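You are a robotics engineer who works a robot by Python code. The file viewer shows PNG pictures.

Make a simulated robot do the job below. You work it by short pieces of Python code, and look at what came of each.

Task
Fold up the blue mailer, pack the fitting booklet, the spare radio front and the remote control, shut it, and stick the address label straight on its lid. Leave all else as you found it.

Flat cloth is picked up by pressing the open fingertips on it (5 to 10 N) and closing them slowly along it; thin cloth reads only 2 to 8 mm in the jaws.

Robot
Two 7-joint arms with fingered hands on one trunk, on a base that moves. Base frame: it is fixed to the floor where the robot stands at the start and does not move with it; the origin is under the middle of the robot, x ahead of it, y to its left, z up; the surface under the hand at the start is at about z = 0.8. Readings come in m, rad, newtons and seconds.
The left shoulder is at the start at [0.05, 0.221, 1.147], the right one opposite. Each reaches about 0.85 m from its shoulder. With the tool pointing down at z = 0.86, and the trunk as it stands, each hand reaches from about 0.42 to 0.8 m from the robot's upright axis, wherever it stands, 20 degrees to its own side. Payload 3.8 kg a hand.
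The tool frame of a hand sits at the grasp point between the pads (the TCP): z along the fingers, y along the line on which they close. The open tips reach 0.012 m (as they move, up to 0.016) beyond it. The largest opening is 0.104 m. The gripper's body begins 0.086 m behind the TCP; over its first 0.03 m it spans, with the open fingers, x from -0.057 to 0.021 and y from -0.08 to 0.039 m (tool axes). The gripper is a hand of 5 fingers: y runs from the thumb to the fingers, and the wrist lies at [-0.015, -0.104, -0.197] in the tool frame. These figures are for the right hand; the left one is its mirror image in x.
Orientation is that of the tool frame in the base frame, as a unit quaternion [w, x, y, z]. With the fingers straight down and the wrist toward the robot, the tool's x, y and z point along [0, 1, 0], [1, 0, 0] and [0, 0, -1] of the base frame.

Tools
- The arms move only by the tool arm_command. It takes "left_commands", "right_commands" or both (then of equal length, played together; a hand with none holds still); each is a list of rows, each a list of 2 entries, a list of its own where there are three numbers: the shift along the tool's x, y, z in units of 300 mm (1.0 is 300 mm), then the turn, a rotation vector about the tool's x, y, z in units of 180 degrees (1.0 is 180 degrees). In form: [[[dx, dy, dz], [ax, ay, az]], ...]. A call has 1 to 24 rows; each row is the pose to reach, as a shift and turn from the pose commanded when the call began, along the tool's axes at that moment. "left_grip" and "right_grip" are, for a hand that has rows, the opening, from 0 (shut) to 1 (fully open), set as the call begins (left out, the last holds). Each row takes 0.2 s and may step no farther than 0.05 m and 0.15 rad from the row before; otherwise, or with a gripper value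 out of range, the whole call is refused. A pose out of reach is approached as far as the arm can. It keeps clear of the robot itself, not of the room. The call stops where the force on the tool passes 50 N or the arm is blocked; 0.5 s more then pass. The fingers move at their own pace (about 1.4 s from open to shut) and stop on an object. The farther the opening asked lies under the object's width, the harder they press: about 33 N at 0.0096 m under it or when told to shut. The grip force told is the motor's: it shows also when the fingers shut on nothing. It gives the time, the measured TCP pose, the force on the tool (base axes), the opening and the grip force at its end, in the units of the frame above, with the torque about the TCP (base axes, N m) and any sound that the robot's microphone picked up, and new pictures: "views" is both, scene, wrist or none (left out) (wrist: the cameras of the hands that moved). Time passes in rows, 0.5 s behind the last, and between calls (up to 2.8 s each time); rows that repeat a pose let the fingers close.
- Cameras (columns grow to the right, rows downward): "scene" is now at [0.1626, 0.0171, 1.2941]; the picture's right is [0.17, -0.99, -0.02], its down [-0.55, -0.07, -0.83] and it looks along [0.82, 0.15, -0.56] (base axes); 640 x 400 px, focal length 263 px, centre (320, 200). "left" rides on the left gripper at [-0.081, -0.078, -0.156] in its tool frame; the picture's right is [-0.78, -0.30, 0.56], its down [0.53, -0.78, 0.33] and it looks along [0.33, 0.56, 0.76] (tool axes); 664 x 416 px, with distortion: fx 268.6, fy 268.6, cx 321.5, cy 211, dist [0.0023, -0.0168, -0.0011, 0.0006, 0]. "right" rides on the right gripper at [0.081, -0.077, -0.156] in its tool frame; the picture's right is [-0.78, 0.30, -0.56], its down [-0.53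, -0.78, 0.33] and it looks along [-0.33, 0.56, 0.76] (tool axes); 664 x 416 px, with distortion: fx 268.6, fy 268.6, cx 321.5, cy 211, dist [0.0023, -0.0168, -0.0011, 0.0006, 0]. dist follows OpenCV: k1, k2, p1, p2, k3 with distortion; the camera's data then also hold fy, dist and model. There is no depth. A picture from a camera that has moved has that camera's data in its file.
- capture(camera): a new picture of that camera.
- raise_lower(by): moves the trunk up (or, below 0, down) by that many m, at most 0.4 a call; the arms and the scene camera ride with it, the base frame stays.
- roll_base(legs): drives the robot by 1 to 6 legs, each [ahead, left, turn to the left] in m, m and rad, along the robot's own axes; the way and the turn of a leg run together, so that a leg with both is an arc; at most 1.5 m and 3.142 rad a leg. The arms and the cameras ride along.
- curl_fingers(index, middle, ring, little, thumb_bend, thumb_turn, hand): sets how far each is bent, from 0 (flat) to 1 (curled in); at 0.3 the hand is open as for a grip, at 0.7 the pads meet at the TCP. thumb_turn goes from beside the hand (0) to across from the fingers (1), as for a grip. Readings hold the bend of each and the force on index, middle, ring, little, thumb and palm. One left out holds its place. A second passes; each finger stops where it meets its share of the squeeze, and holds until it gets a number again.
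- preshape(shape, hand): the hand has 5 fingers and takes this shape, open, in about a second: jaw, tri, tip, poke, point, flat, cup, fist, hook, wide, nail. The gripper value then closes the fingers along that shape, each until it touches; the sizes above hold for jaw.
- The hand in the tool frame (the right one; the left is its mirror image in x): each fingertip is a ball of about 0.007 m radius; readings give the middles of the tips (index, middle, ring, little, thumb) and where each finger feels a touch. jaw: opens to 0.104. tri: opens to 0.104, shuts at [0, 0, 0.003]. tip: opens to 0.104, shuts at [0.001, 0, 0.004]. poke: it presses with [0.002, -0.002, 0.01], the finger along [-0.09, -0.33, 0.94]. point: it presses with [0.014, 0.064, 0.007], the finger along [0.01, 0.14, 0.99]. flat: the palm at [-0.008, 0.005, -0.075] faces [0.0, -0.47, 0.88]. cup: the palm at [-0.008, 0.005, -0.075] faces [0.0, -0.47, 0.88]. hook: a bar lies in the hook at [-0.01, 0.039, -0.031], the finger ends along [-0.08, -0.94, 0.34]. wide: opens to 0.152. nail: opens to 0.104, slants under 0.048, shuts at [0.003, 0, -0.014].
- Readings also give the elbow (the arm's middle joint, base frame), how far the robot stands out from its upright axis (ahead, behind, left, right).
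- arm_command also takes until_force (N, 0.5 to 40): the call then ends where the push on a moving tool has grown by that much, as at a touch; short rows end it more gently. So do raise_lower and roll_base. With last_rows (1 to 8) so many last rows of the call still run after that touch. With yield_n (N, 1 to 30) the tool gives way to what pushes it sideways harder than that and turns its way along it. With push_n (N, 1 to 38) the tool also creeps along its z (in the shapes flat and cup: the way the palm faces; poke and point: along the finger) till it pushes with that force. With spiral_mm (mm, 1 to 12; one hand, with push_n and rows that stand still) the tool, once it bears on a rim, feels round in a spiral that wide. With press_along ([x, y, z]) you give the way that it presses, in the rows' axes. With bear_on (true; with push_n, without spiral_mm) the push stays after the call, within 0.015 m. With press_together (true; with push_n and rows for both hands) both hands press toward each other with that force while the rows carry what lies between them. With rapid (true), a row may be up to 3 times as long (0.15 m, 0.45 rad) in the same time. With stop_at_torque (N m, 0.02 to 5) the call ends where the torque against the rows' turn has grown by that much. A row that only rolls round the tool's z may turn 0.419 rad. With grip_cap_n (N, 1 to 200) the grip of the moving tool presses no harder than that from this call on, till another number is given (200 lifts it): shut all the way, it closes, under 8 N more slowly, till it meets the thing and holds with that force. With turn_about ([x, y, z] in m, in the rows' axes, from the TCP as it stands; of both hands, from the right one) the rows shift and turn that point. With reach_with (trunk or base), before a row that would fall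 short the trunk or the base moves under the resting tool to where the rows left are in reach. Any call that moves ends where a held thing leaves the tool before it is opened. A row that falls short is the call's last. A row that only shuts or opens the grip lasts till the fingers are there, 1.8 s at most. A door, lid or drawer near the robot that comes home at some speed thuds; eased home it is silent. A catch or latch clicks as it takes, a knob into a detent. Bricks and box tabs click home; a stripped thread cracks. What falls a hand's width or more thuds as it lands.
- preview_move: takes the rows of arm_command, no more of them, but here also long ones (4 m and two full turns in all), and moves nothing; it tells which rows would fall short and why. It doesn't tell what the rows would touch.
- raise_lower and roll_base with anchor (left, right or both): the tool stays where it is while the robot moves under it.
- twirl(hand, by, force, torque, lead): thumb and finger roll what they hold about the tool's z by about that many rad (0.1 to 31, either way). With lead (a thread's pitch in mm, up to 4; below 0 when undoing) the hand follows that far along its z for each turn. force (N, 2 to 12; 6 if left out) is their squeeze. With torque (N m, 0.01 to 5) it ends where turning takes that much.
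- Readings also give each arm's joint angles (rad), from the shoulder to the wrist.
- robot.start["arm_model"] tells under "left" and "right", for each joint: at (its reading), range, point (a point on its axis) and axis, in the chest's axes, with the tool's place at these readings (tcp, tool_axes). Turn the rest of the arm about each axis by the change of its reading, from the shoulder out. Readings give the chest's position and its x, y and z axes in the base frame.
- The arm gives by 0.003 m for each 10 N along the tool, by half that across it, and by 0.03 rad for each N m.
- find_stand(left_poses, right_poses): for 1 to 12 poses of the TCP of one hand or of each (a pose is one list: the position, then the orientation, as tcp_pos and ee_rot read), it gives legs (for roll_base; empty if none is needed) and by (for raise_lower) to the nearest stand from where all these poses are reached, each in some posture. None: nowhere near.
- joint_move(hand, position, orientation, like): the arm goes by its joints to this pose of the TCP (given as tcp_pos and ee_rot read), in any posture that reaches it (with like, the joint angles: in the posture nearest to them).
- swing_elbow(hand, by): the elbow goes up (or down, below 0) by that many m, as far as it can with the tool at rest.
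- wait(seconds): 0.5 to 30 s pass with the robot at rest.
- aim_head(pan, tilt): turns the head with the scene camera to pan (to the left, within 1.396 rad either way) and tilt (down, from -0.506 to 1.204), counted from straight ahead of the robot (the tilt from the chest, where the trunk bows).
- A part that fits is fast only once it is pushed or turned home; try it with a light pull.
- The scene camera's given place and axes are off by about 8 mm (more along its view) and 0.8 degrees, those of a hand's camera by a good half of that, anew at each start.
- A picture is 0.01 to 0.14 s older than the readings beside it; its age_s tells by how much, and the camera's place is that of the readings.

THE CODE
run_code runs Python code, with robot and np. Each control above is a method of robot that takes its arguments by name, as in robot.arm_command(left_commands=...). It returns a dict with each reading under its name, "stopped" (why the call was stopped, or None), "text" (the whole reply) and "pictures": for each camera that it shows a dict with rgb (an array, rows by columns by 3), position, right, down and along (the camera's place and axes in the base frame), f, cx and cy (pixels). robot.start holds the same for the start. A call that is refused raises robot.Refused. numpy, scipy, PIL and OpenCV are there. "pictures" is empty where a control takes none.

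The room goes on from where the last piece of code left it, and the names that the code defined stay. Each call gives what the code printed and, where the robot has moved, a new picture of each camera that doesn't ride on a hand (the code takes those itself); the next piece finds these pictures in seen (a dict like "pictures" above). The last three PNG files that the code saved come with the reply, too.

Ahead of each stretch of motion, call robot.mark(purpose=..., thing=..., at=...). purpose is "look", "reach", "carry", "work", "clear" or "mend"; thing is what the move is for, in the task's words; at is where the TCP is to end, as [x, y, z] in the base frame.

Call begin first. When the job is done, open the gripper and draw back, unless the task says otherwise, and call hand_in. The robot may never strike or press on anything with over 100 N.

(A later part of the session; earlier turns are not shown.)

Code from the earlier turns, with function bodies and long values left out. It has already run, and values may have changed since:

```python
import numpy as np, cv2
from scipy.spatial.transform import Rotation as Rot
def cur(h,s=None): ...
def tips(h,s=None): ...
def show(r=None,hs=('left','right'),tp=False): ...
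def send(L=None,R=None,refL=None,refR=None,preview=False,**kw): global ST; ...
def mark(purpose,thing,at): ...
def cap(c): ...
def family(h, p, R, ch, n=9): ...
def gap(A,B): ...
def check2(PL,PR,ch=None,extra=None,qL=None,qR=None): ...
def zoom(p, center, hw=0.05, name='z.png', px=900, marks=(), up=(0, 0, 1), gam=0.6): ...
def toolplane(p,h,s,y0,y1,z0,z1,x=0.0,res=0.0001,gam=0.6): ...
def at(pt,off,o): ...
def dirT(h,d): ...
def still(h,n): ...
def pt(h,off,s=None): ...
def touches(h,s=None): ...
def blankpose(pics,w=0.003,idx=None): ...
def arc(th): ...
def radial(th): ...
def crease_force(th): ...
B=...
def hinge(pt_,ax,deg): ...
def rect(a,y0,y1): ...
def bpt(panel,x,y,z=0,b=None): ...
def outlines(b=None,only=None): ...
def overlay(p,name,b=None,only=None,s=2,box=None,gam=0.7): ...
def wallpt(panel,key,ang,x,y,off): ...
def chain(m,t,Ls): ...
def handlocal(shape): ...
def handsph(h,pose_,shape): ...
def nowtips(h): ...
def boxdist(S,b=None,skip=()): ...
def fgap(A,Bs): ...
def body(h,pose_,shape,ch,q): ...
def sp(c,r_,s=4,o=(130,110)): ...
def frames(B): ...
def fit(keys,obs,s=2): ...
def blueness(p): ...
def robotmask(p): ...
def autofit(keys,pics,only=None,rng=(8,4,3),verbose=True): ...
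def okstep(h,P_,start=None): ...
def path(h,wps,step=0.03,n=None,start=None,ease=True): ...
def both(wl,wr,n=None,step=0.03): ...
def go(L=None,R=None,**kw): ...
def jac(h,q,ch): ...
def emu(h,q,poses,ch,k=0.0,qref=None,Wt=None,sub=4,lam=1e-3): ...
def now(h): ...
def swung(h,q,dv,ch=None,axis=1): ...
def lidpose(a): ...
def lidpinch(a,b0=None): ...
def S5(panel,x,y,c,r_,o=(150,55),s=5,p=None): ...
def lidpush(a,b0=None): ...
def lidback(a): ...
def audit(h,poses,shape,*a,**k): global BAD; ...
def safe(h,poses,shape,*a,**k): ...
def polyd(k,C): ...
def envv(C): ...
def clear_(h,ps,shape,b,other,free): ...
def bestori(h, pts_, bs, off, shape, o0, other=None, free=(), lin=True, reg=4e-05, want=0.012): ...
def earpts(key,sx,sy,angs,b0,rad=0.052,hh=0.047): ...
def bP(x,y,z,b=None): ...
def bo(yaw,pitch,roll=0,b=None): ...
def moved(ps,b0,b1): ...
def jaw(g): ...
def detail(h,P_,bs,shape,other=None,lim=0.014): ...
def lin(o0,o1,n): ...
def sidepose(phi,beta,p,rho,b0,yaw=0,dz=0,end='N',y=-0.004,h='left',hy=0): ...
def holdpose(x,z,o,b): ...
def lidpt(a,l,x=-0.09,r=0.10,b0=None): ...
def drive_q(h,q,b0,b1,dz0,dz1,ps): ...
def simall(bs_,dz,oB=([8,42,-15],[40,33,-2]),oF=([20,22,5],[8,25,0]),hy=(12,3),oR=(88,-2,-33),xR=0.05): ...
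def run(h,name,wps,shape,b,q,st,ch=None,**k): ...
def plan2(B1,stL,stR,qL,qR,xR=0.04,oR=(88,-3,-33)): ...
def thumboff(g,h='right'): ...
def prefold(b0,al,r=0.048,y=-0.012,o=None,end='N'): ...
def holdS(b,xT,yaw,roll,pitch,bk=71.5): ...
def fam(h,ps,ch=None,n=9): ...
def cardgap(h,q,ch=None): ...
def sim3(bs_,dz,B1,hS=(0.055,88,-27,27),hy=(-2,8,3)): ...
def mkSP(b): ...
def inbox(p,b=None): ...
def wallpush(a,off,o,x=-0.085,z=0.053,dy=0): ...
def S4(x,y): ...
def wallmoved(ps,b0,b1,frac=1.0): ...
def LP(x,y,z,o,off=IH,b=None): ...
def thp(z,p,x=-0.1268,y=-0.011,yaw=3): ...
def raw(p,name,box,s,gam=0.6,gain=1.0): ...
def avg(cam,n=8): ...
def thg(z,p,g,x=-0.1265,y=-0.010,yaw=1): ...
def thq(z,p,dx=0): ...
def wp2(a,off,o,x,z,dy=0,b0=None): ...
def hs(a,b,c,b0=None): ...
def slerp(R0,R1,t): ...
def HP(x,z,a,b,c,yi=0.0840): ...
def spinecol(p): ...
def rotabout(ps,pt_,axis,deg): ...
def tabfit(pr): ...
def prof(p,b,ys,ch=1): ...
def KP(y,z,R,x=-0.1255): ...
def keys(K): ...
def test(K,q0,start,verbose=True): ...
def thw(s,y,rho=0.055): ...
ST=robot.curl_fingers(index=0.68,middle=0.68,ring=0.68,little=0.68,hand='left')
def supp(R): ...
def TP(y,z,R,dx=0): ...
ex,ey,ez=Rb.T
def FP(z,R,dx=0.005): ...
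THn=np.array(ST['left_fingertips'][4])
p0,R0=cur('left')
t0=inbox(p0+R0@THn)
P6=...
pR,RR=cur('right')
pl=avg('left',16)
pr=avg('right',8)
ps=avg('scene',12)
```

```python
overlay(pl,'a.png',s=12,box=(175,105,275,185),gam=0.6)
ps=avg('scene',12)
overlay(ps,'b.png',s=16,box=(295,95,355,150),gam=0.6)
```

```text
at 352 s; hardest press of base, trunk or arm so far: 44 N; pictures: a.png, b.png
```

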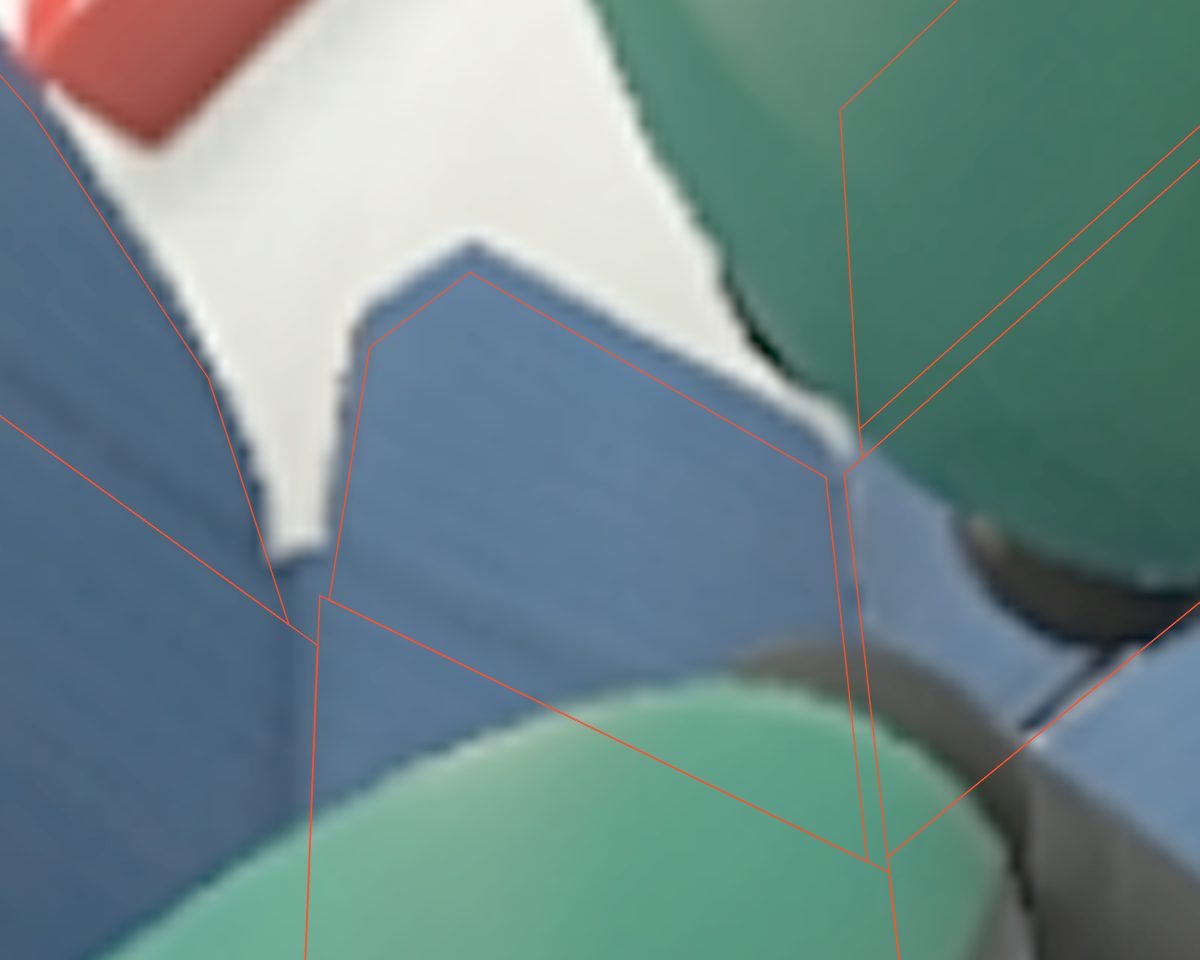

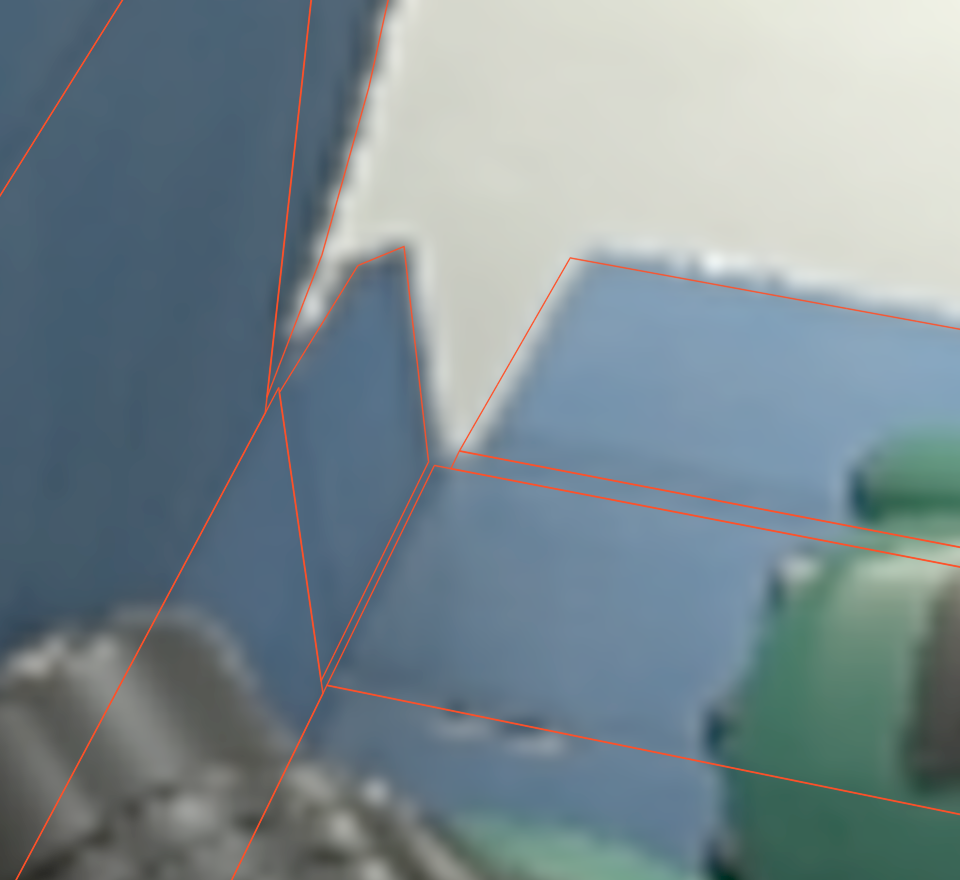

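```python
B.update(u=-0.2014,v=-0.0055,yaw=2.2,back=83,lid=14,s1N=50,s2N=50,sN=89)
Rb=frames(B)['base'][:3,:3];ex,ey,ez=Rb.T
THn=np.array([0.0005,-0.0345,0.003]);NT=np.array([-0.001,-0.0375,0.0118]);xw=-0.1195
cmdL=P6[-1]
Ka=[(-0.029,0.045,hs(83,0,-88)),(-0.029,0.057,hs(72,0,-88)),(-0.028,0.059,hs(55,0,-88)),(-0.027,0.059,hs(41,3,-86))]
Pa=path('left',[TP(*k) for k in Ka],start=cmdL,step=0.035)
print(len(Pa));mark('mend','blue mailer',Pa[-1][0])
send(L=Pa,refL=cmdL);show(tp=True)
```

```text
8
t 353.3 stopped: stopped in row 4 (left hand): the held thing left the tool; the commanded pose is now the measured one []
  left [-0.2933 -0.0383  0.0646] [ 4.3 12.9 -0.4] F [0.8 1.2 1.2] gap 0.0296 ff [0.6, 0.7, 0.0, 0.0, 0.3, 0.0] elb [-0.7   0.16  0.2 ] [('left_touch', [[-0.0056, 0.0052, 0.0079], [0.015, 0.0082, 0.0104], None, None, [0.0003, -0.0271, 0.0039]])]
   tips [[-0.2823, -0.0435, 0.0628], [-0.2832, -0.026, 0.0642], [-0.284, -0.0107, 0.0672], [-0.273, 0.0118, 0.0787], [-0.3262, -0.0407, 0.0535]] bend [0.68, 0.68, 0.68, 0.53, 0.55, 1.0]
  right [-0.1604 -0.0771  0.0458] [ 95.2  -6.6 -35.3] F [-2.  -0.   5.1] gap 0.0 ff [19.7, 9.1, 4.6, 0.0, 33.7, 0.0] elb [-0.45 -0.43  0.24] [('right_touch', [[0.0046, -0.0007, 0.004], [-0.0121, -0.0025, 0.0037], [-0.0279, -0.0047, 0.001], None, [-0.0017, -0.005, 0.0029]])]
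   tips [[-0.1625, -0.0753, 0.0396], [-0.1488, -0.0742, 0.0501], [-0.1371, -0.0737, 0.0612], [-0.133, -0.0715, 0.0805], [-0.1566, -0.0862, 0.0461]] bend [0.71, 0.71, 0.71, 0.72, 0.69, 1.0]
at 354 s; hardest press of base, trunk or arm so far: 44 N; pictures: scene
```

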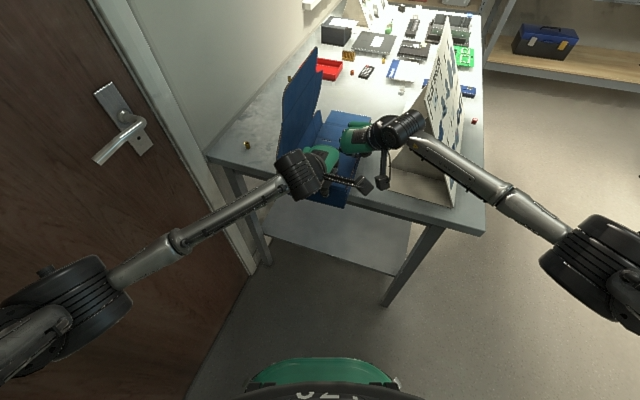

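```python
def goon(h,P_,**kw):
    # run a path; after a 'held thing left' stop go on with what is left
    for _ in range(4):
        r=send(**{('L' if h=='left' else 'R'):P_},**kw)
        if not r['stopped']: return r
        print(r['stopped'])
        if 'held thing left' not in r['stopped']: raise RuntimeError(r['stopped'])
        p,R=cur(h);d=[np.linalg.norm(a-p)+0.3*Rot.from_matrix(R.T@b).magnitude() for a,b in P_];i=int(np.argmin(d))
        P_=path(h,P_[min(i+1,len(P_)-1):]);kw={k:v for k,v in kw.items() if not k.startswith('ref')}
    raise RuntimeError('stops')
Ka=[(-0.028,0.059,hs(58,0,-88)),(-0.026,0.059,hs(41,3,-86)),(-0.022,0.058,hs(26,13,-75)),(-0.018,0.057,hs(20,21,-45)),(-0.016,0.055,hs(23,14,-8))]
Pa=path('left',[TP(*k) for k in Ka],step=0.039);print(len(Pa))
S,q=audit('left',Pa,nowtips('left'),bs=B,lim=0.006,other=now('right'),skip=('thumbtip',));assert not BAD and len(Pa)<=24
mark('mend','blue mailer',Pa[-1][0])
goon('left',Pa)
ST=robot.curl_fingers(index=0.15,middle=0.15,ring=0.15,little=0.15,hand='left')
show(tp=True);print(ST['left_fingertips'])
ps=avg('scene',4); pl=avg('left',4); pr=avg('right',4)
autofit(['u','v','yaw','front','lid'],[ps,pl,pr]);print(np.round([inbox(t) for t in tips('left')],4))
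overlay(pl,'b.png')
```

```text
19
left err 0.000 {'s2N': (-0.008, 'f2tip', 0), 'other': (0.032, 'f0', 'palm', 0)} min|j6| 0.82 limit j7 0.32 q [ 0.13 -0.05 -0.79  1.56 -1.32 -1.41  2.68]
stopped in row 6 (left hand): the held thing left the tool; the commanded pose is now the measured one
t 361.6 stopped: None []
  left [-0.3401  0.0053  0.0644] [ 85.8  18.9 -65.9] F [-1.   0.3  1.1] gap 0.0875 ff [0.0, 0.0, 0.1, 0.0, 0.9, 0.0] elb [-0.79  0.02  0.12] [('left_mean force', [-0.49, 0.27, -0.36]), ('left_touch', [None, None, None, None, [-0.0028, -0.0384, 0.0115]])]
   tips [[-0.3532, 0.07, 0.0807], [-0.3554, 0.0715, 0.0612], [-0.3695, 0.0714, 0.0487], [-0.388, 0.0562, 0.0381], [-0.3301, -0.0275, 0.0579]] bend [0.25, 0.25, 0.24, 0.3, 0.48, 1.0]
  right [-0.1604 -0.0771  0.0462] [ 95.1  -6.7 -35.5] F [1.  1.  1.6] gap 0.0 ff [20.0, 8.9, 3.1, 0.1, 31.2, 0.1] elb [-0.45 -0.43  0.24] [('right_mean force', [1.45, -0.04, 2.48]), ('right_touch', [[0.0058, -0.0014, 0.0037], [-0.0106, -0.0022, 0.0035], [-0.0276, -0.0038, 0.0012], None, [-0.0018, -0.0054, 0.0031]])]
   tips [[-0.1627, -0.0742, 0.0389], [-0.1498, -0.0747, 0.0497], [-0.1378, -0.0742, 0.0623], [-0.133, -0.0715, 0.081], [-0.1566, -0.0862, 0.0465]] bend [0.71, 0.71, 0.71, 0.72, 0.7, 1.0]
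[[-0.0076, 0.0675, -0.0011], [0.0111, 0.0669, 0.0048], [0.0283, 0.0683, -0.0028], [0.045, 0.0564, -0.0191], [0.0009, -0.0348, 0.0029]]
{'u': -0.1982, 'v': -0.0046, 'yaw': 0.7, 'front': 90.9, 'lid': 12.6} n [183, 104, 74] med 0.57
[[-0.1541  0.0764  0.0792]
 [-0.1563  0.0779  0.0597]
 [-0.1704  0.0779  0.0472]
 [-0.1891  0.063   0.0366]
 [-0.1321 -0.0214  0.0564]]
at 362 s; hardest press of base, trunk or arm so far: 44 N; pictures: scene, b.png
```

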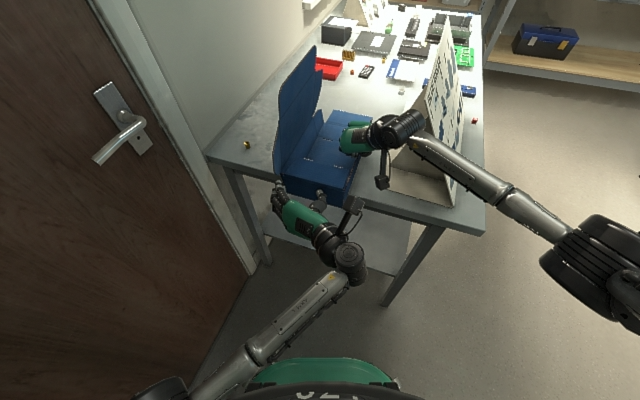

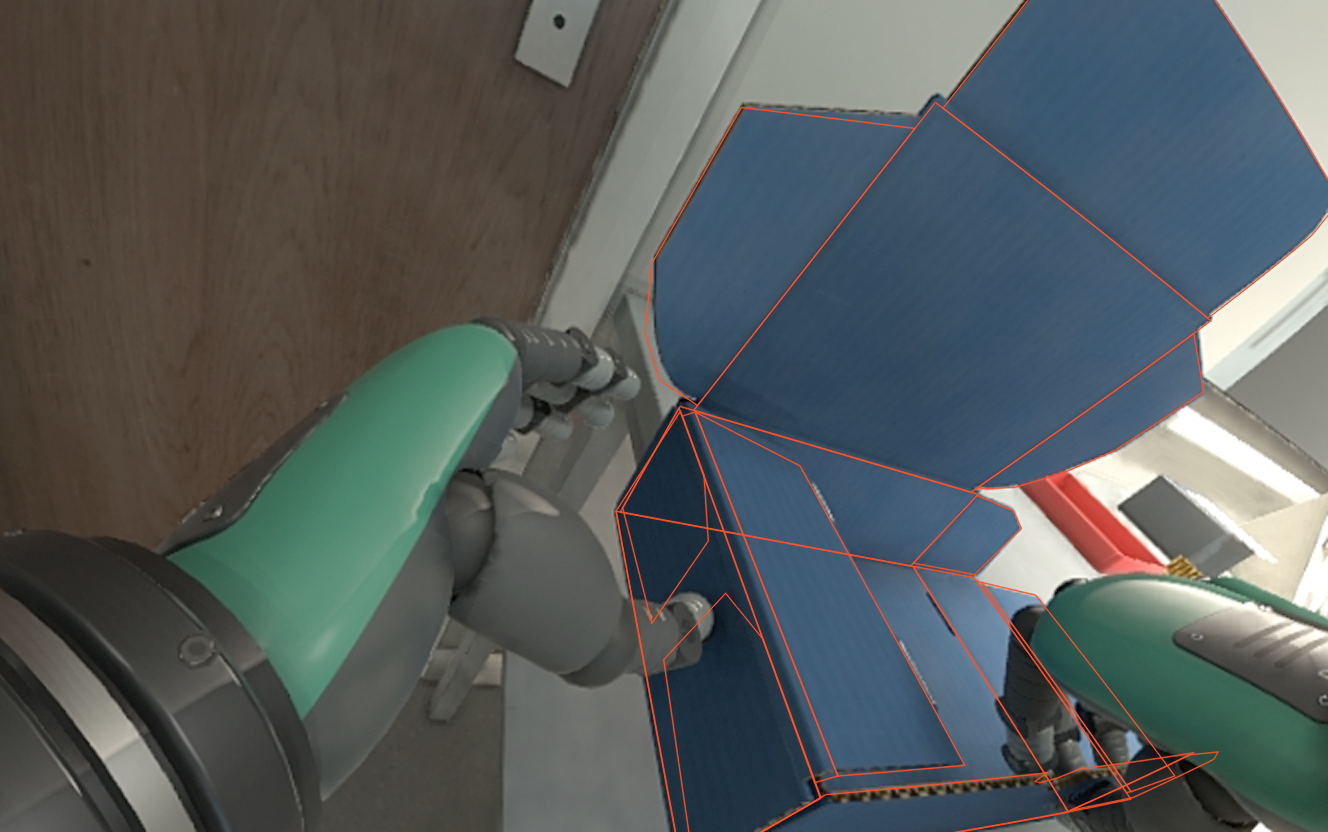

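```python
Rb=frames(B)['base'][:3,:3];ex,ey,ez=Rb.T
IXn=np.array([-0.0087,0.079,-0.008]);JO=np.array([[0.0087,0.079,-0.008],[-0.0108,0.082,-0.003],[-0.03,0.08,-0.01],[-0.048,0.068,-0.026],[0,-0.0345,0.003]])
xw=-0.1185
Ri=hs(21,-17,6);Ro=hs(23,14,-8)
d=Rb.T@Ri@(IXn-THn);yT=0.0825-d[1];print(d,yT)
Pc=[TP(yT+0.010+0.005*t,0.055,slerp(cur('left')[1],Ri,t),dx=-0.002) for t in (0.15,0.38,0.62,0.85,1)]
Pc+=[TP(yT+0.007,0.055,Ri,dx=-0.001),TP(yT,0.055,Ri,dx=-0.0005),TP(yT,0.055,Ri,dx=0.003),TP(yT,0.055,Ri,dx=0.006)]
Pc+=[TP(yT,0.055,slerp(Ri,Ro,t),dx=0.0065) for t in (0.15,0.38,0.62,0.85,1)]
print(okstep('left',Pc))
for p in Pc: print(inbox(p[0]+p[1]@THn).round(3),inbox(p[0]+p[1]@IXn).round(3))
S,q=audit('left',Pc,JO,bs=[B]*6+[dict(B,back=91)]*8,lim=0.006,skip=('thumbtip',))
```

```text
[0.02253266 0.11215252 0.00140796] -0.02965251596404031
True
[-0.129 -0.019  0.055] [-0.152  0.091  0.079]
[-0.129 -0.018  0.055] [-0.14   0.095  0.073]
[-0.129 -0.017  0.055] [-0.127  0.097  0.066]
[-0.128 -0.015  0.055] [-0.114  0.098  0.06 ]
[-0.128 -0.015  0.055] [-0.106  0.098  0.056]
[-0.127 -0.023  0.055] [-0.105  0.09   0.056]
[-0.127 -0.03   0.055] [-0.104  0.082  0.056]
[-0.123 -0.03   0.055] [-0.101  0.082  0.056]
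[-0.12  -0.03   0.055] [-0.098  0.082  0.056]
[-0.12  -0.03   0.055] [-0.105  0.084  0.06 ]
[-0.12  -0.03   0.055] [-0.117  0.084  0.066]
[-0.121 -0.03   0.055] [-0.129  0.083  0.072]
[-0.121 -0.03   0.055] [-0.141  0.081  0.078]
[-0.121 -0.03   0.055] [-0.148  0.078  0.082]
left err 0.000 {'back': (-0.004, 'f1', 8), 'lid': (0.004, 'f0tip', 9), 'eBN': (-0.004, 'f1', 8), 'sN': (-0.006, 'f1', 8), 's1N': (0.005, 'f0tip', 10)} min|j6| 0.94 limit j7 0.31 q [ 0.2  -0.03 -0.85  1.53 -1.26 -1.44  2.7 ]
at 362 s; hardest press of base, trunk or arm so far: 44 N; pictures: none, as the robot has not moved
```

```python
Ri=hs(21,-15,6)
d=Rb.T@Ri@(IXn-THn);yT=0.0848-d[1];print(d,yT)
Pc=[TP(yT+0.008+0.005*t,0.055,slerp(cur('left')[1],Ri,t),dx=-0.002) for t in (0.15,0.38,0.62,0.85,1)]
Pc+=[TP(yT+0.006,0.055,Ri,dx=-0.001),TP(yT,0.055,Ri,dx=-0.0005),TP(yT,0.055,Ri,dx=0.003),TP(yT,0.055,Ri,dx=0.0055)]
Pc+=[TP(yT,0.055,slerp(Ri,Ro,t),dx=0.0065) for t in (0.15,0.38,0.62,0.85,1)]
pR,RR=cur('right');cmdR=(pR-0.001*ey-0.007*ez,RR)
mark('work','blue mailer',Pc[-1][0])
r=send(L=Pc,R=[cmdR]);show(tp=True)
ps=avg('scene',4); pl=avg('left',4); pr=avg('right',4)
B.update(back=89,lid=13.5)
autofit(['u','v','yaw','front','lid'],[ps,pl,pr]);print(np.round([inbox(t) for t in tips('left')],4))
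overlay(pl,'b.png')
```

```text
[0.01860487 0.11287057 0.00140796] -0.028070574217985853
t 365.0 stopped: None []
  left [-0.3326 -0.0024  0.0639] [ 84.6  18.  -65.9] F [-6.4 -0.9  2.6] gap 0.0996 ff [0.1, 0.0, 0.0, 0.0, 6.6, 0.1] elb [-0.78  0.01  0.12] [('left_touch', [None, None, None, None, [-0.0029, -0.0374, 0.0107]])]
   tips [[-0.3507, 0.0729, 0.085], [-0.3558, 0.0801, 0.066], [-0.3676, 0.0752, 0.05], [-0.3892, 0.0598, 0.0395], [-0.3235, -0.0351, 0.057]] bend [0.14, 0.15, 0.15, 0.14, 0.38, 1.0]
  right [-0.1585 -0.076   0.0446] [ 94.8  -6.5 -35.8] F [ 4.8 -0.   9.5] gap 0.0 ff [22.0, 9.7, 2.5, 0.0, 33.4, 0.1] elb [-0.46 -0.43  0.24] [('right_touch', [[0.0066, -0.0014, 0.0041], [-0.0116, -0.0014, 0.0028], [-0.0281, -0.0044, 0.0004], None, [-0.0023, -0.0054, 0.0029]])]
   tips [[-0.1618, -0.075, 0.0386], [-0.1464, -0.0739, 0.0495], [-0.136, -0.0732, 0.0609], [-0.1314, -0.0706, 0.0796], [-0.1547, -0.0852, 0.0457]] bend [0.71, 0.71, 0.71, 0.72, 0.7, 1.0]
{'u': -0.1958, 'v': -0.0051, 'yaw': -0.1, 'front': 90.4, 'lid': 12.0} n [180, 145, 74] med 0.73
[[-0.155   0.0777  0.0835]
 [-0.1601  0.0848  0.0645]
 [-0.172   0.0799  0.0485]
 [-0.1935  0.0645  0.038 ]
 [-0.1276 -0.0303  0.0555]]
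at 365 s; hardest press of base, trunk or arm so far: 44 N; pictures: scene, b.png
```

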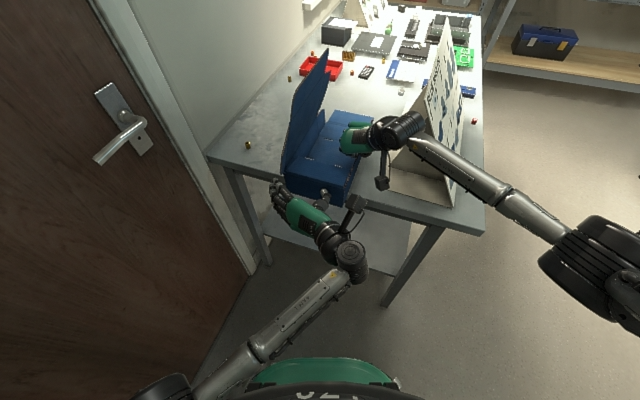

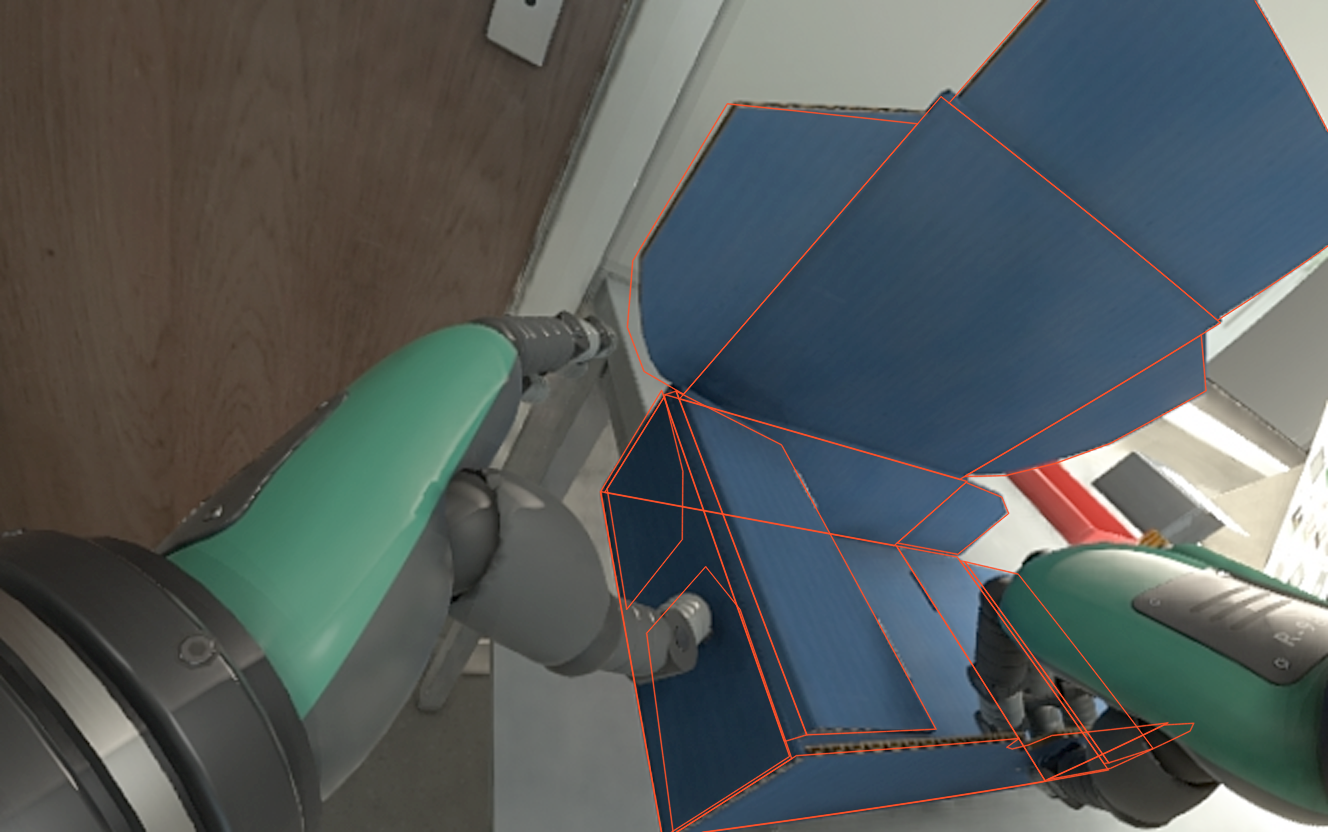

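```python
B.update(back=87,lid=14)
Rb=frames(B)['base'][:3,:3];ex,ey,ez=Rb.T
cmdL=Pc[-1];t0=inbox(cmdL[0]+cmdL[1]@THn);xw=t0[0]+supp(cmdL[1]);print(t0,xw)
Kr=[(t0[1]-0.001,0.056,hs(20,21,-45),0),(t0[1]-0.002,0.058,hs(26,13,-75),0),(t0[1]-0.002,0.059,hs(41,3,-86),0.001),(t0[1]-0.002,0.059,hs(50,0,-87),0.001)]
P5=path('left',[TP(*k) for k in Kr],start=cmdL,step=0.036)
JB=np.array([[0.006,0.008,0.004],[-0.0115,0.008,0.004],[-0.027,0.009,0],[-0.0484,0.0265,-0.0087],[0,-0.0345,0.003]])
Bs=dict(B,u=B['u']+0.004)
S,q=audit('left',P5,JB,bs=Bs,lim=0.012,other=now('right'),skip=('thumbtip',));print(len(P5))
assert not BAD
mark('work','blue mailer',P5[-1][0])
ST=robot.curl_fingers(index=0.70,middle=0.70,ring=0.70,little=0.68,hand='left')
show(hs=('left',))
assert not ST['stopped']
r=send(L=P5,refL=cmdL);show(tp=True)
ps=avg('scene',4); pl=avg('left',4); pr=avg('right',4)
autofit(['u','v','yaw','front','lid'],[ps,pr]);print(np.round([inbox(t) for t in tips('left')],4))
overlay(pl,'b.png')
```

```text
[-0.12300011 -0.02921948  0.055     ] -0.11395317527562689
left err 0.000 {'eBN': (0.01, 'f0tip', 0), 'sN': (0.004, 'f0tip', 1), 's1N': (0.004, 'f0tip', 1), 's2N': (0.005, 'f1tip', 15), 'other': (0.044, 'f0', 'palm', 15)} min|j6| 0.78 limit j7 0.33 q [ 0.54  0.52 -1.08  1.84 -0.56 -0.79  1.32]
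16
t 366.3 stopped: None []
  left [-0.3325 -0.0024  0.064 ] [ 84.8  17.6 -66. ] F [-6.8 -0.8  2.5] gap 0.0438 ff [0.0, 0.0, 0.1, 0.1, 6.1, 0.1] elb [-0.78  0.01  0.12] [('left_mean force', [-6.08, 2.26, 2.07]), ('left_touch', [None, None, None, None, [-0.003, -0.0368, 0.0118]])]
t 370.0 stopped: None []
  left [-0.2937 -0.0355  0.087 ] [ 1.7 39.8 -1.8] F [-2.5  1.9  1.9] gap 0.0288 ff [0.1, 0.0, 0.0, 0.0, 2.4, 0.0] elb [-0.76  0.18  0.18] [('left_touch', [None, None, None, None, [0.0005, -0.0311, 0.0071]])]
   tips [[-0.2859, -0.0408, 0.0886], [-0.2857, -0.0243, 0.0884], [-0.2881, -0.007, 0.091], [-0.2928, 0.0076, 0.1019], [-0.3196, -0.0348, 0.0621]] bend [0.7, 0.7, 0.7, 0.68, 0.58, 1.0]
  right [-0.1582 -0.0757  0.0447] [ 94.9  -6.4 -35.9] F [4.5 0.7 9.7] gap 0.0 ff [21.3, 9.6, 2.9, 0.0, 33.3, 0.1] elb [-0.45 -0.43  0.24] [('right_touch', [[0.0065, -0.0004, 0.0046], [-0.0103, -0.0021, 0.0032], [-0.0272, -0.0043, 0.0008], None, [-0.0022, -0.0048, 0.0028]])]
   tips [[-0.1615, -0.0747, 0.0387], [-0.1489, -0.0734, 0.0481], [-0.1348, -0.0724, 0.0603], [-0.1311, -0.0703, 0.0797], [-0.1544, -0.0849, 0.0458]] bend [0.71, 0.71, 0.71, 0.72, 0.7, 1.0]
{'u': -0.1959, 'v': -0.0046, 'yaw': -0.1, 'front': 92.7, 'lid': 12.7} n [182, 80] med 0.5
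[[-0.0899 -0.0365  0.0871]
 [-0.0898 -0.0199  0.0869]
 [-0.0922 -0.0026  0.0895]
 [-0.0969  0.012   0.1004]
 [-0.1237 -0.0305  0.0606]]
at 370 s; hardest press of base, trunk or arm so far: 44 N; pictures: scene, b.png
```

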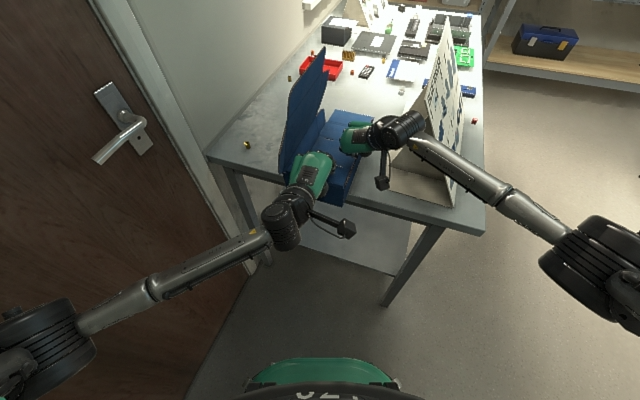

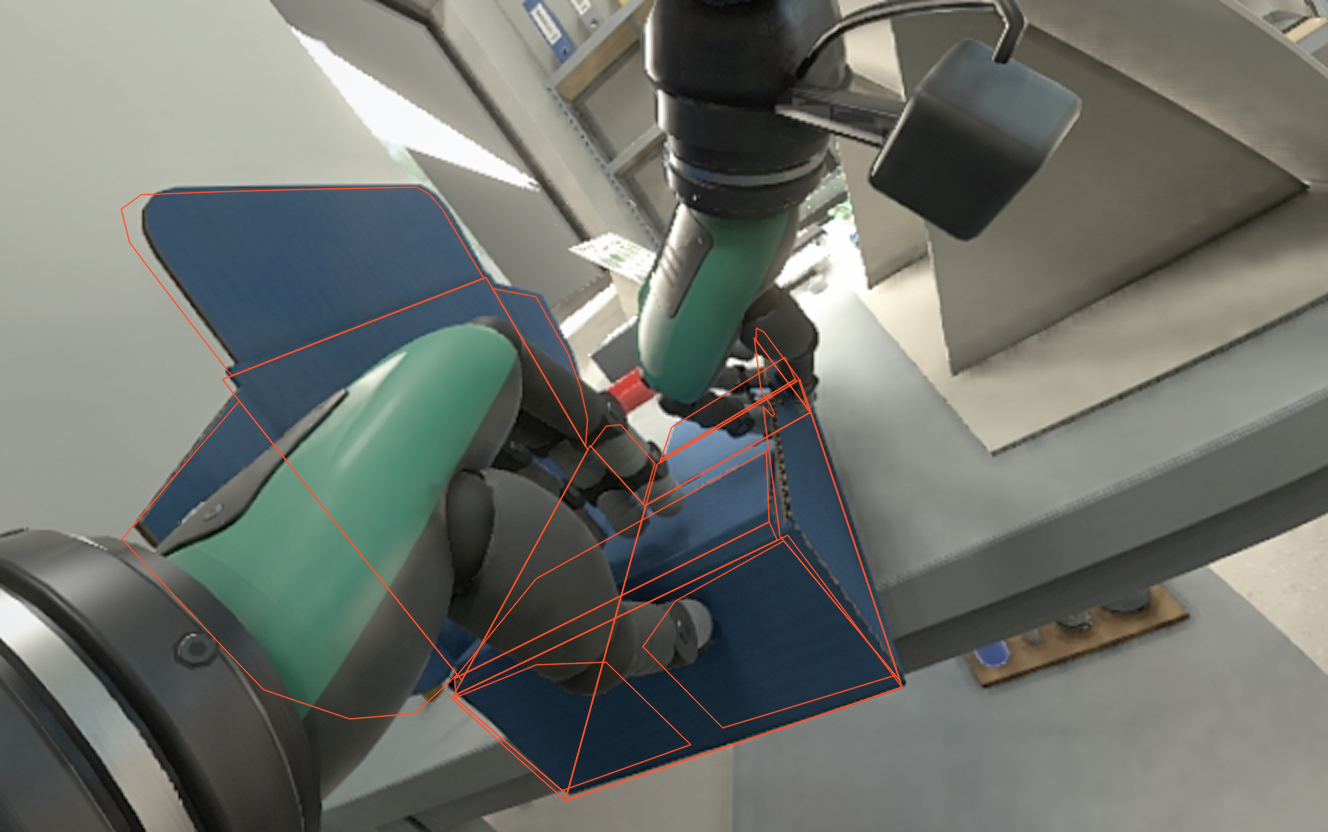

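```python
cmdL=P5[-1];t0=inbox(cmdL[0]+cmdL[1]@THn);print(t0)
P6=path('left',[FP(0.059,hs(68,0,-88),0.002),FP(0.052,hs(78,0,-88),0.002),FP(0.04,hs(84,0,-88),0.002),FP(0.028,hs(87,0,-88),0.002)],start=cmdL,step=0.022)
S,q=audit('left',P6,nowtips('left'),bs=dict(B,u=B['u']+0.004),lim=0.012,other=now('right'),skip=('thumbtip','s2N'));print(len(P6))
assert not BAD
c2=(cmdR[0]-0.003*ey-0.002*ez,cmdR[1])
mark('work','blue mailer',P6[-1][0])
r=send(L=P6,R=[c2],refL=cmdL,refR=cmdR,until_force=20);cmdR=c2
show(tp=True);print(np.round([inbox(t) for t in tips('left')],4))
ps=avg('scene',4); pl=avg('left',4); pr=avg('right',4)
autofit(['u','v','yaw','front','lid'],[ps,pr])
raw(pl,'b.png',(190,150,470,400),4,0.55);raw(pr,'c.png',(60,0,460,260),3,0.6)
```

```text
[-0.12012048 -0.03174844  0.059     ]
left err 0.000 {'sN': (0.007, 'thumb', 8), 's1N': (0.007, 'thenar', 9), 'other': (0.008, 'mcp', 'palm', 9)} min|j6| 0.81 limit j4 0.66 q [ 0.88  0.35 -1.14  1.55  0.38 -1.11  0.79]
10
t 373.0 stopped: None []
  left [-0.2818 -0.0354  0.0381] [ 1.5  3.  -0.1] F [-2.2 -0.   3.7] gap 0.0315 ff [0.0, 1.7, 0.0, 0.0, 2.9, 0.0] elb [-0.67  0.16  0.22] [('left_touch', [None, [0.0104, 0.0003, 0.0063], None, None, [-0.0005, -0.0315, 0.0026]])]
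   tips [[-0.2739, -0.0418, 0.0344], [-0.2766, -0.0254, 0.0351], [-0.2745, -0.007, 0.0382], [-0.2715, 0.0075, 0.0497], [-0.32, -0.0355, 0.0337]] bend [0.7, 0.7, 0.7, 0.68, 0.55, 1.0]
  right [-0.1577 -0.0784  0.0442] [ 94.7  -6.2 -36. ] F [ 3.   1.9 12. ] gap 0.0 ff [22.7, 10.1, 2.3, 0.1, 32.7, 0.0] elb [-0.46 -0.43  0.24] [('right_touch', [[0.0057, -0.001, 0.0033], [-0.0106, -0.0035, 0.003], [-0.0281, -0.0044, 0.0011], None, [-0.003, -0.0044, 0.003]])]
   tips [[-0.1609, -0.0759, 0.0384], [-0.1462, -0.0755, 0.0483], [-0.1342, -0.0752, 0.0598], [-0.1306, -0.0731, 0.0793], [-0.1538, -0.0876, 0.0452]] bend [0.71, 0.72, 0.71, 0.72, 0.7, 1.0]
[[-0.0779 -0.0374  0.0329]
 [-0.0807 -0.021   0.0336]
 [-0.0786 -0.0026  0.0367]
 [-0.0756  0.0119  0.0482]
 [-0.124  -0.0312  0.0322]]
{'u': -0.1958, 'v': -0.0048, 'yaw': 0.0, 'front': 80.0, 'lid': 12.6} n [127, 67] med 0.5
at 373 s; hardest press of base, trunk or arm so far: 44 N; pictures: scene, b.png, c.png
```

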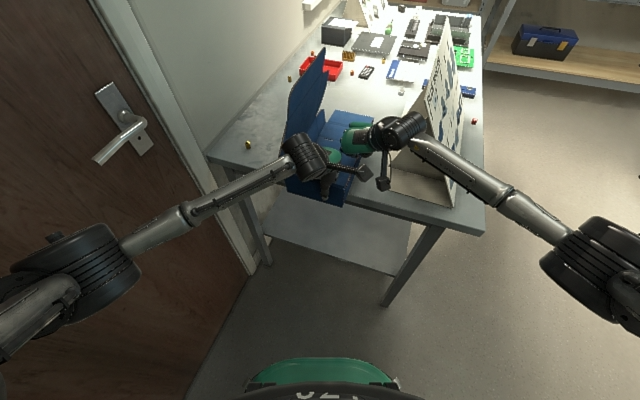

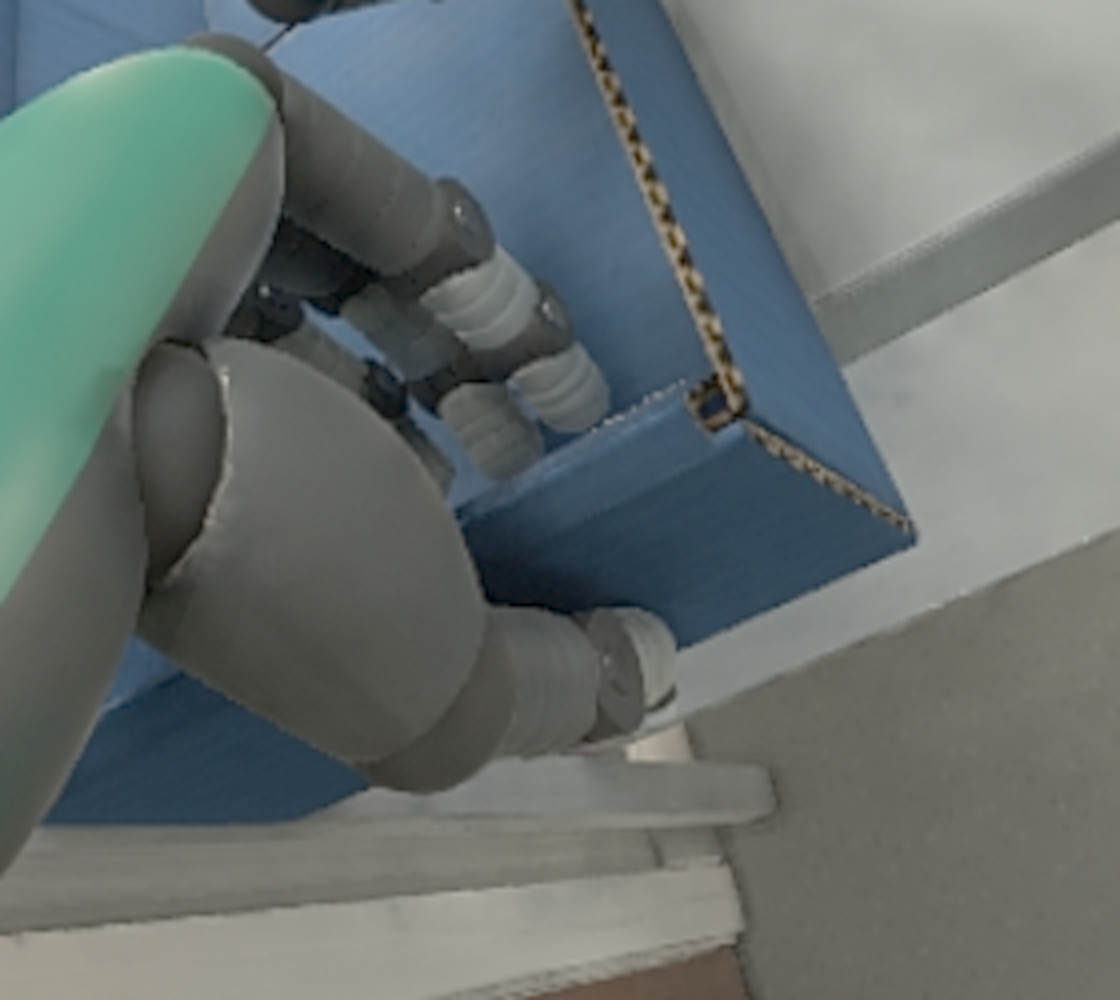

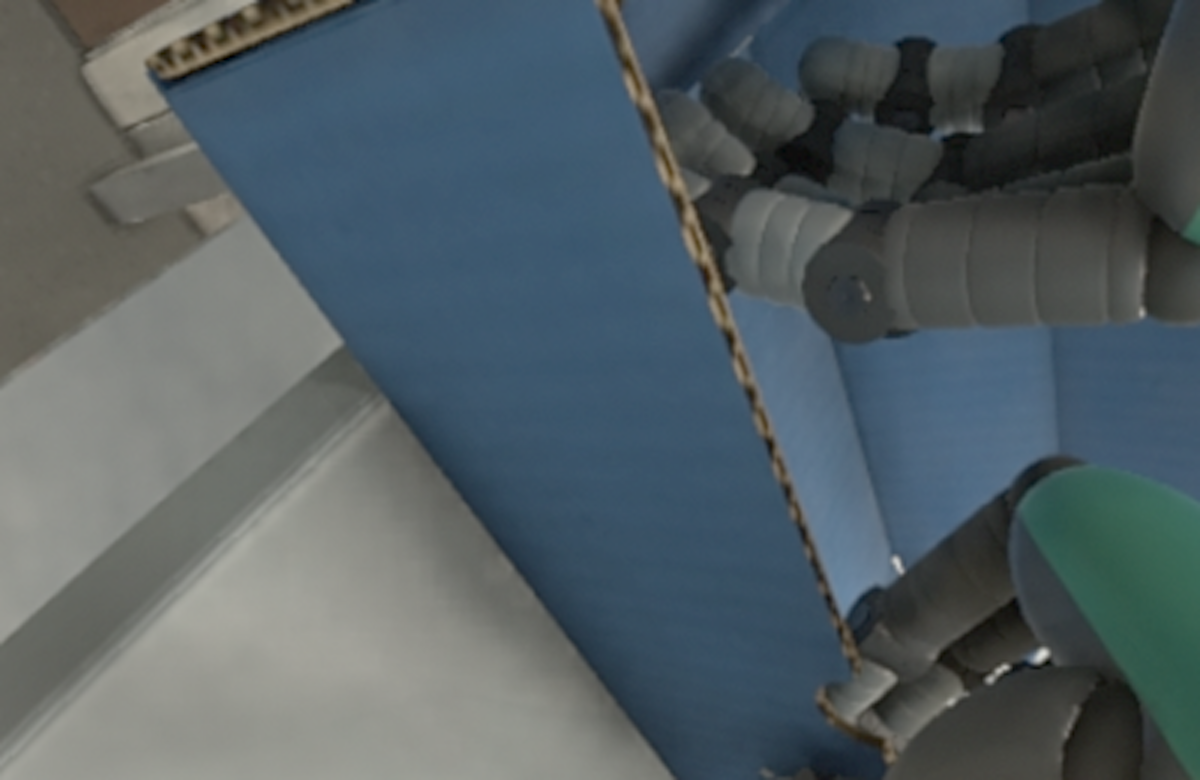

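```python
B.update(front=89.5,s1N=75,s2N=75,sN=90)
cmdL=P6[-1]
P7=[(cmdL[0]-d*ex,cmdL[1]) for d in (0.008,0.015,0.021,0.026,0.027,0.027,0.027,0.027)]
mark('work','blue mailer',P7[-1][0])
r=send(L=P7,refL=cmdL,left_grip=0.0,grip_cap_n=25)
show(tp=True);print(np.round([inbox(t) for t in tips('left')],4));print(r['text'][-900:])
ps=avg('scene',4); pl=avg('left',4); pr=avg('right',4)
raw(pl,'b.png',(190,150,470,400),4,0.55);raw(pr,'c.png',(60,0,460,260),3,0.6)
```

```text
t 374.8 stopped: None []
  left [-0.3052 -0.0358  0.0362] [ 1.4  3.4 -0.3] F [ 9.3 -2.9  0.5] gap 0.002 ff [13.7, 10.7, 3.5, 1.7, 19.7, 0.0] elb [-0.68  0.17  0.22] [('left_mean force', [7.32, -7.84, 0.09]), ('left_touch', [[-0.0063, -0.0026, 0.0038], [0.0092, -0.0022, 0.0052], [0.0264, -0.0025, -0.0004], [0.0433, -0.002, -0.0122], [-0.0015, -0.0144, 0.0022]])]
   tips [[-0.3033, -0.0417, 0.0325], [-0.3033, -0.026, 0.0318], [-0.3027, -0.0085, 0.036], [-0.3043, 0.007, 0.0479], [-0.323, -0.0365, 0.0332]] bend [0.71, 0.71, 0.71, 0.71, 0.59, 1.0]
  right [-0.1617 -0.0771  0.0449] [ 95.   -6.1 -35.7] F [-6.9  1.4 13.3] gap 0.0 ff [22.6, 10.7, 3.0, 0.0, 34.5, 0.0] elb [-0.46 -0.43  0.24] [('right_mean force', [-4.68, 4.39, 14.06]), ('right_touch', [[0.0062, -0.0016, 0.0041], [-0.0111, -0.0031, 0.0034], [-0.0284, -0.0041, 0.0008], None, [-0.0027, -0.0054, 0.0028]])]
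   tips [[-0.1653, -0.0755, 0.0382], [-0.1508, -0.0747, 0.0496], [-0.1382, -0.0737, 0.0604], [-0.1345, -0.0716, 0.0798], [-0.1583, -0.0867, 0.0444]] bend [0.71, 0.72, 0.71, 0.72, 0.7, 1.0]
[[-0.1075 -0.0369  0.031 ]
 [-0.1076 -0.0212  0.0303]
 [-0.1069 -0.0036  0.0345]
 [-0.1085  0.0119  0.0464]
 [-0.1272 -0.0316  0.0317]]
 0.72, 0.71, 0.72, 0.7, 1.0]
right_finger forces: [22.6, 10.7, 3.0, 0.0, 34.5, 0.0]
right_fingertips: [[0.0067, 0.0022, 0.0032], [-0.0117, 0.0017, 0.0025], [-0.0283, 0.0014, 0.0011], [-0.0428, 0.0017, -0.0125], [-0.0018, -0.0096, 0.003]]
right_touch: [[0.0062, -0.0016, 0.0041], [-0.0111, -0.0031, 0.0034], [-0.0284, -0.0041, 0.0008], -, [-0.0027, -0.0054, 0.0028]]
right_joint angles: [0.892, 0.48, -0.981, 1.347, -2.372, 0.782, 2.368]
right_elbow: [0.0783, -0.1385, 1.0403]
left joints allow a turn about the tool's z of: [2.269, -1.571]
trunk travel left (down, up): [-0.286, 0.171]
robot x, y, heading: [-0.0917, 0.2369, -0.193]
stands out: [0.675, 0.352, 0.389, 0.414]
chest position: [-0.0999, 0.2368, 1.2138]
chest axes: [[0.9781, -0.1936, -0.0767], [0.1942, 0.981, 0.0001], [0.0752, -0.015, 0.9971]]
head pan, tilt: [0.0, 0.85]
hardest press of base, trunk or arm so far: 44 N
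stops so far: 1
at 375 s; hardest press of base, trunk or arm so far: 44 N; pictures: scene, b.png, c.png
```

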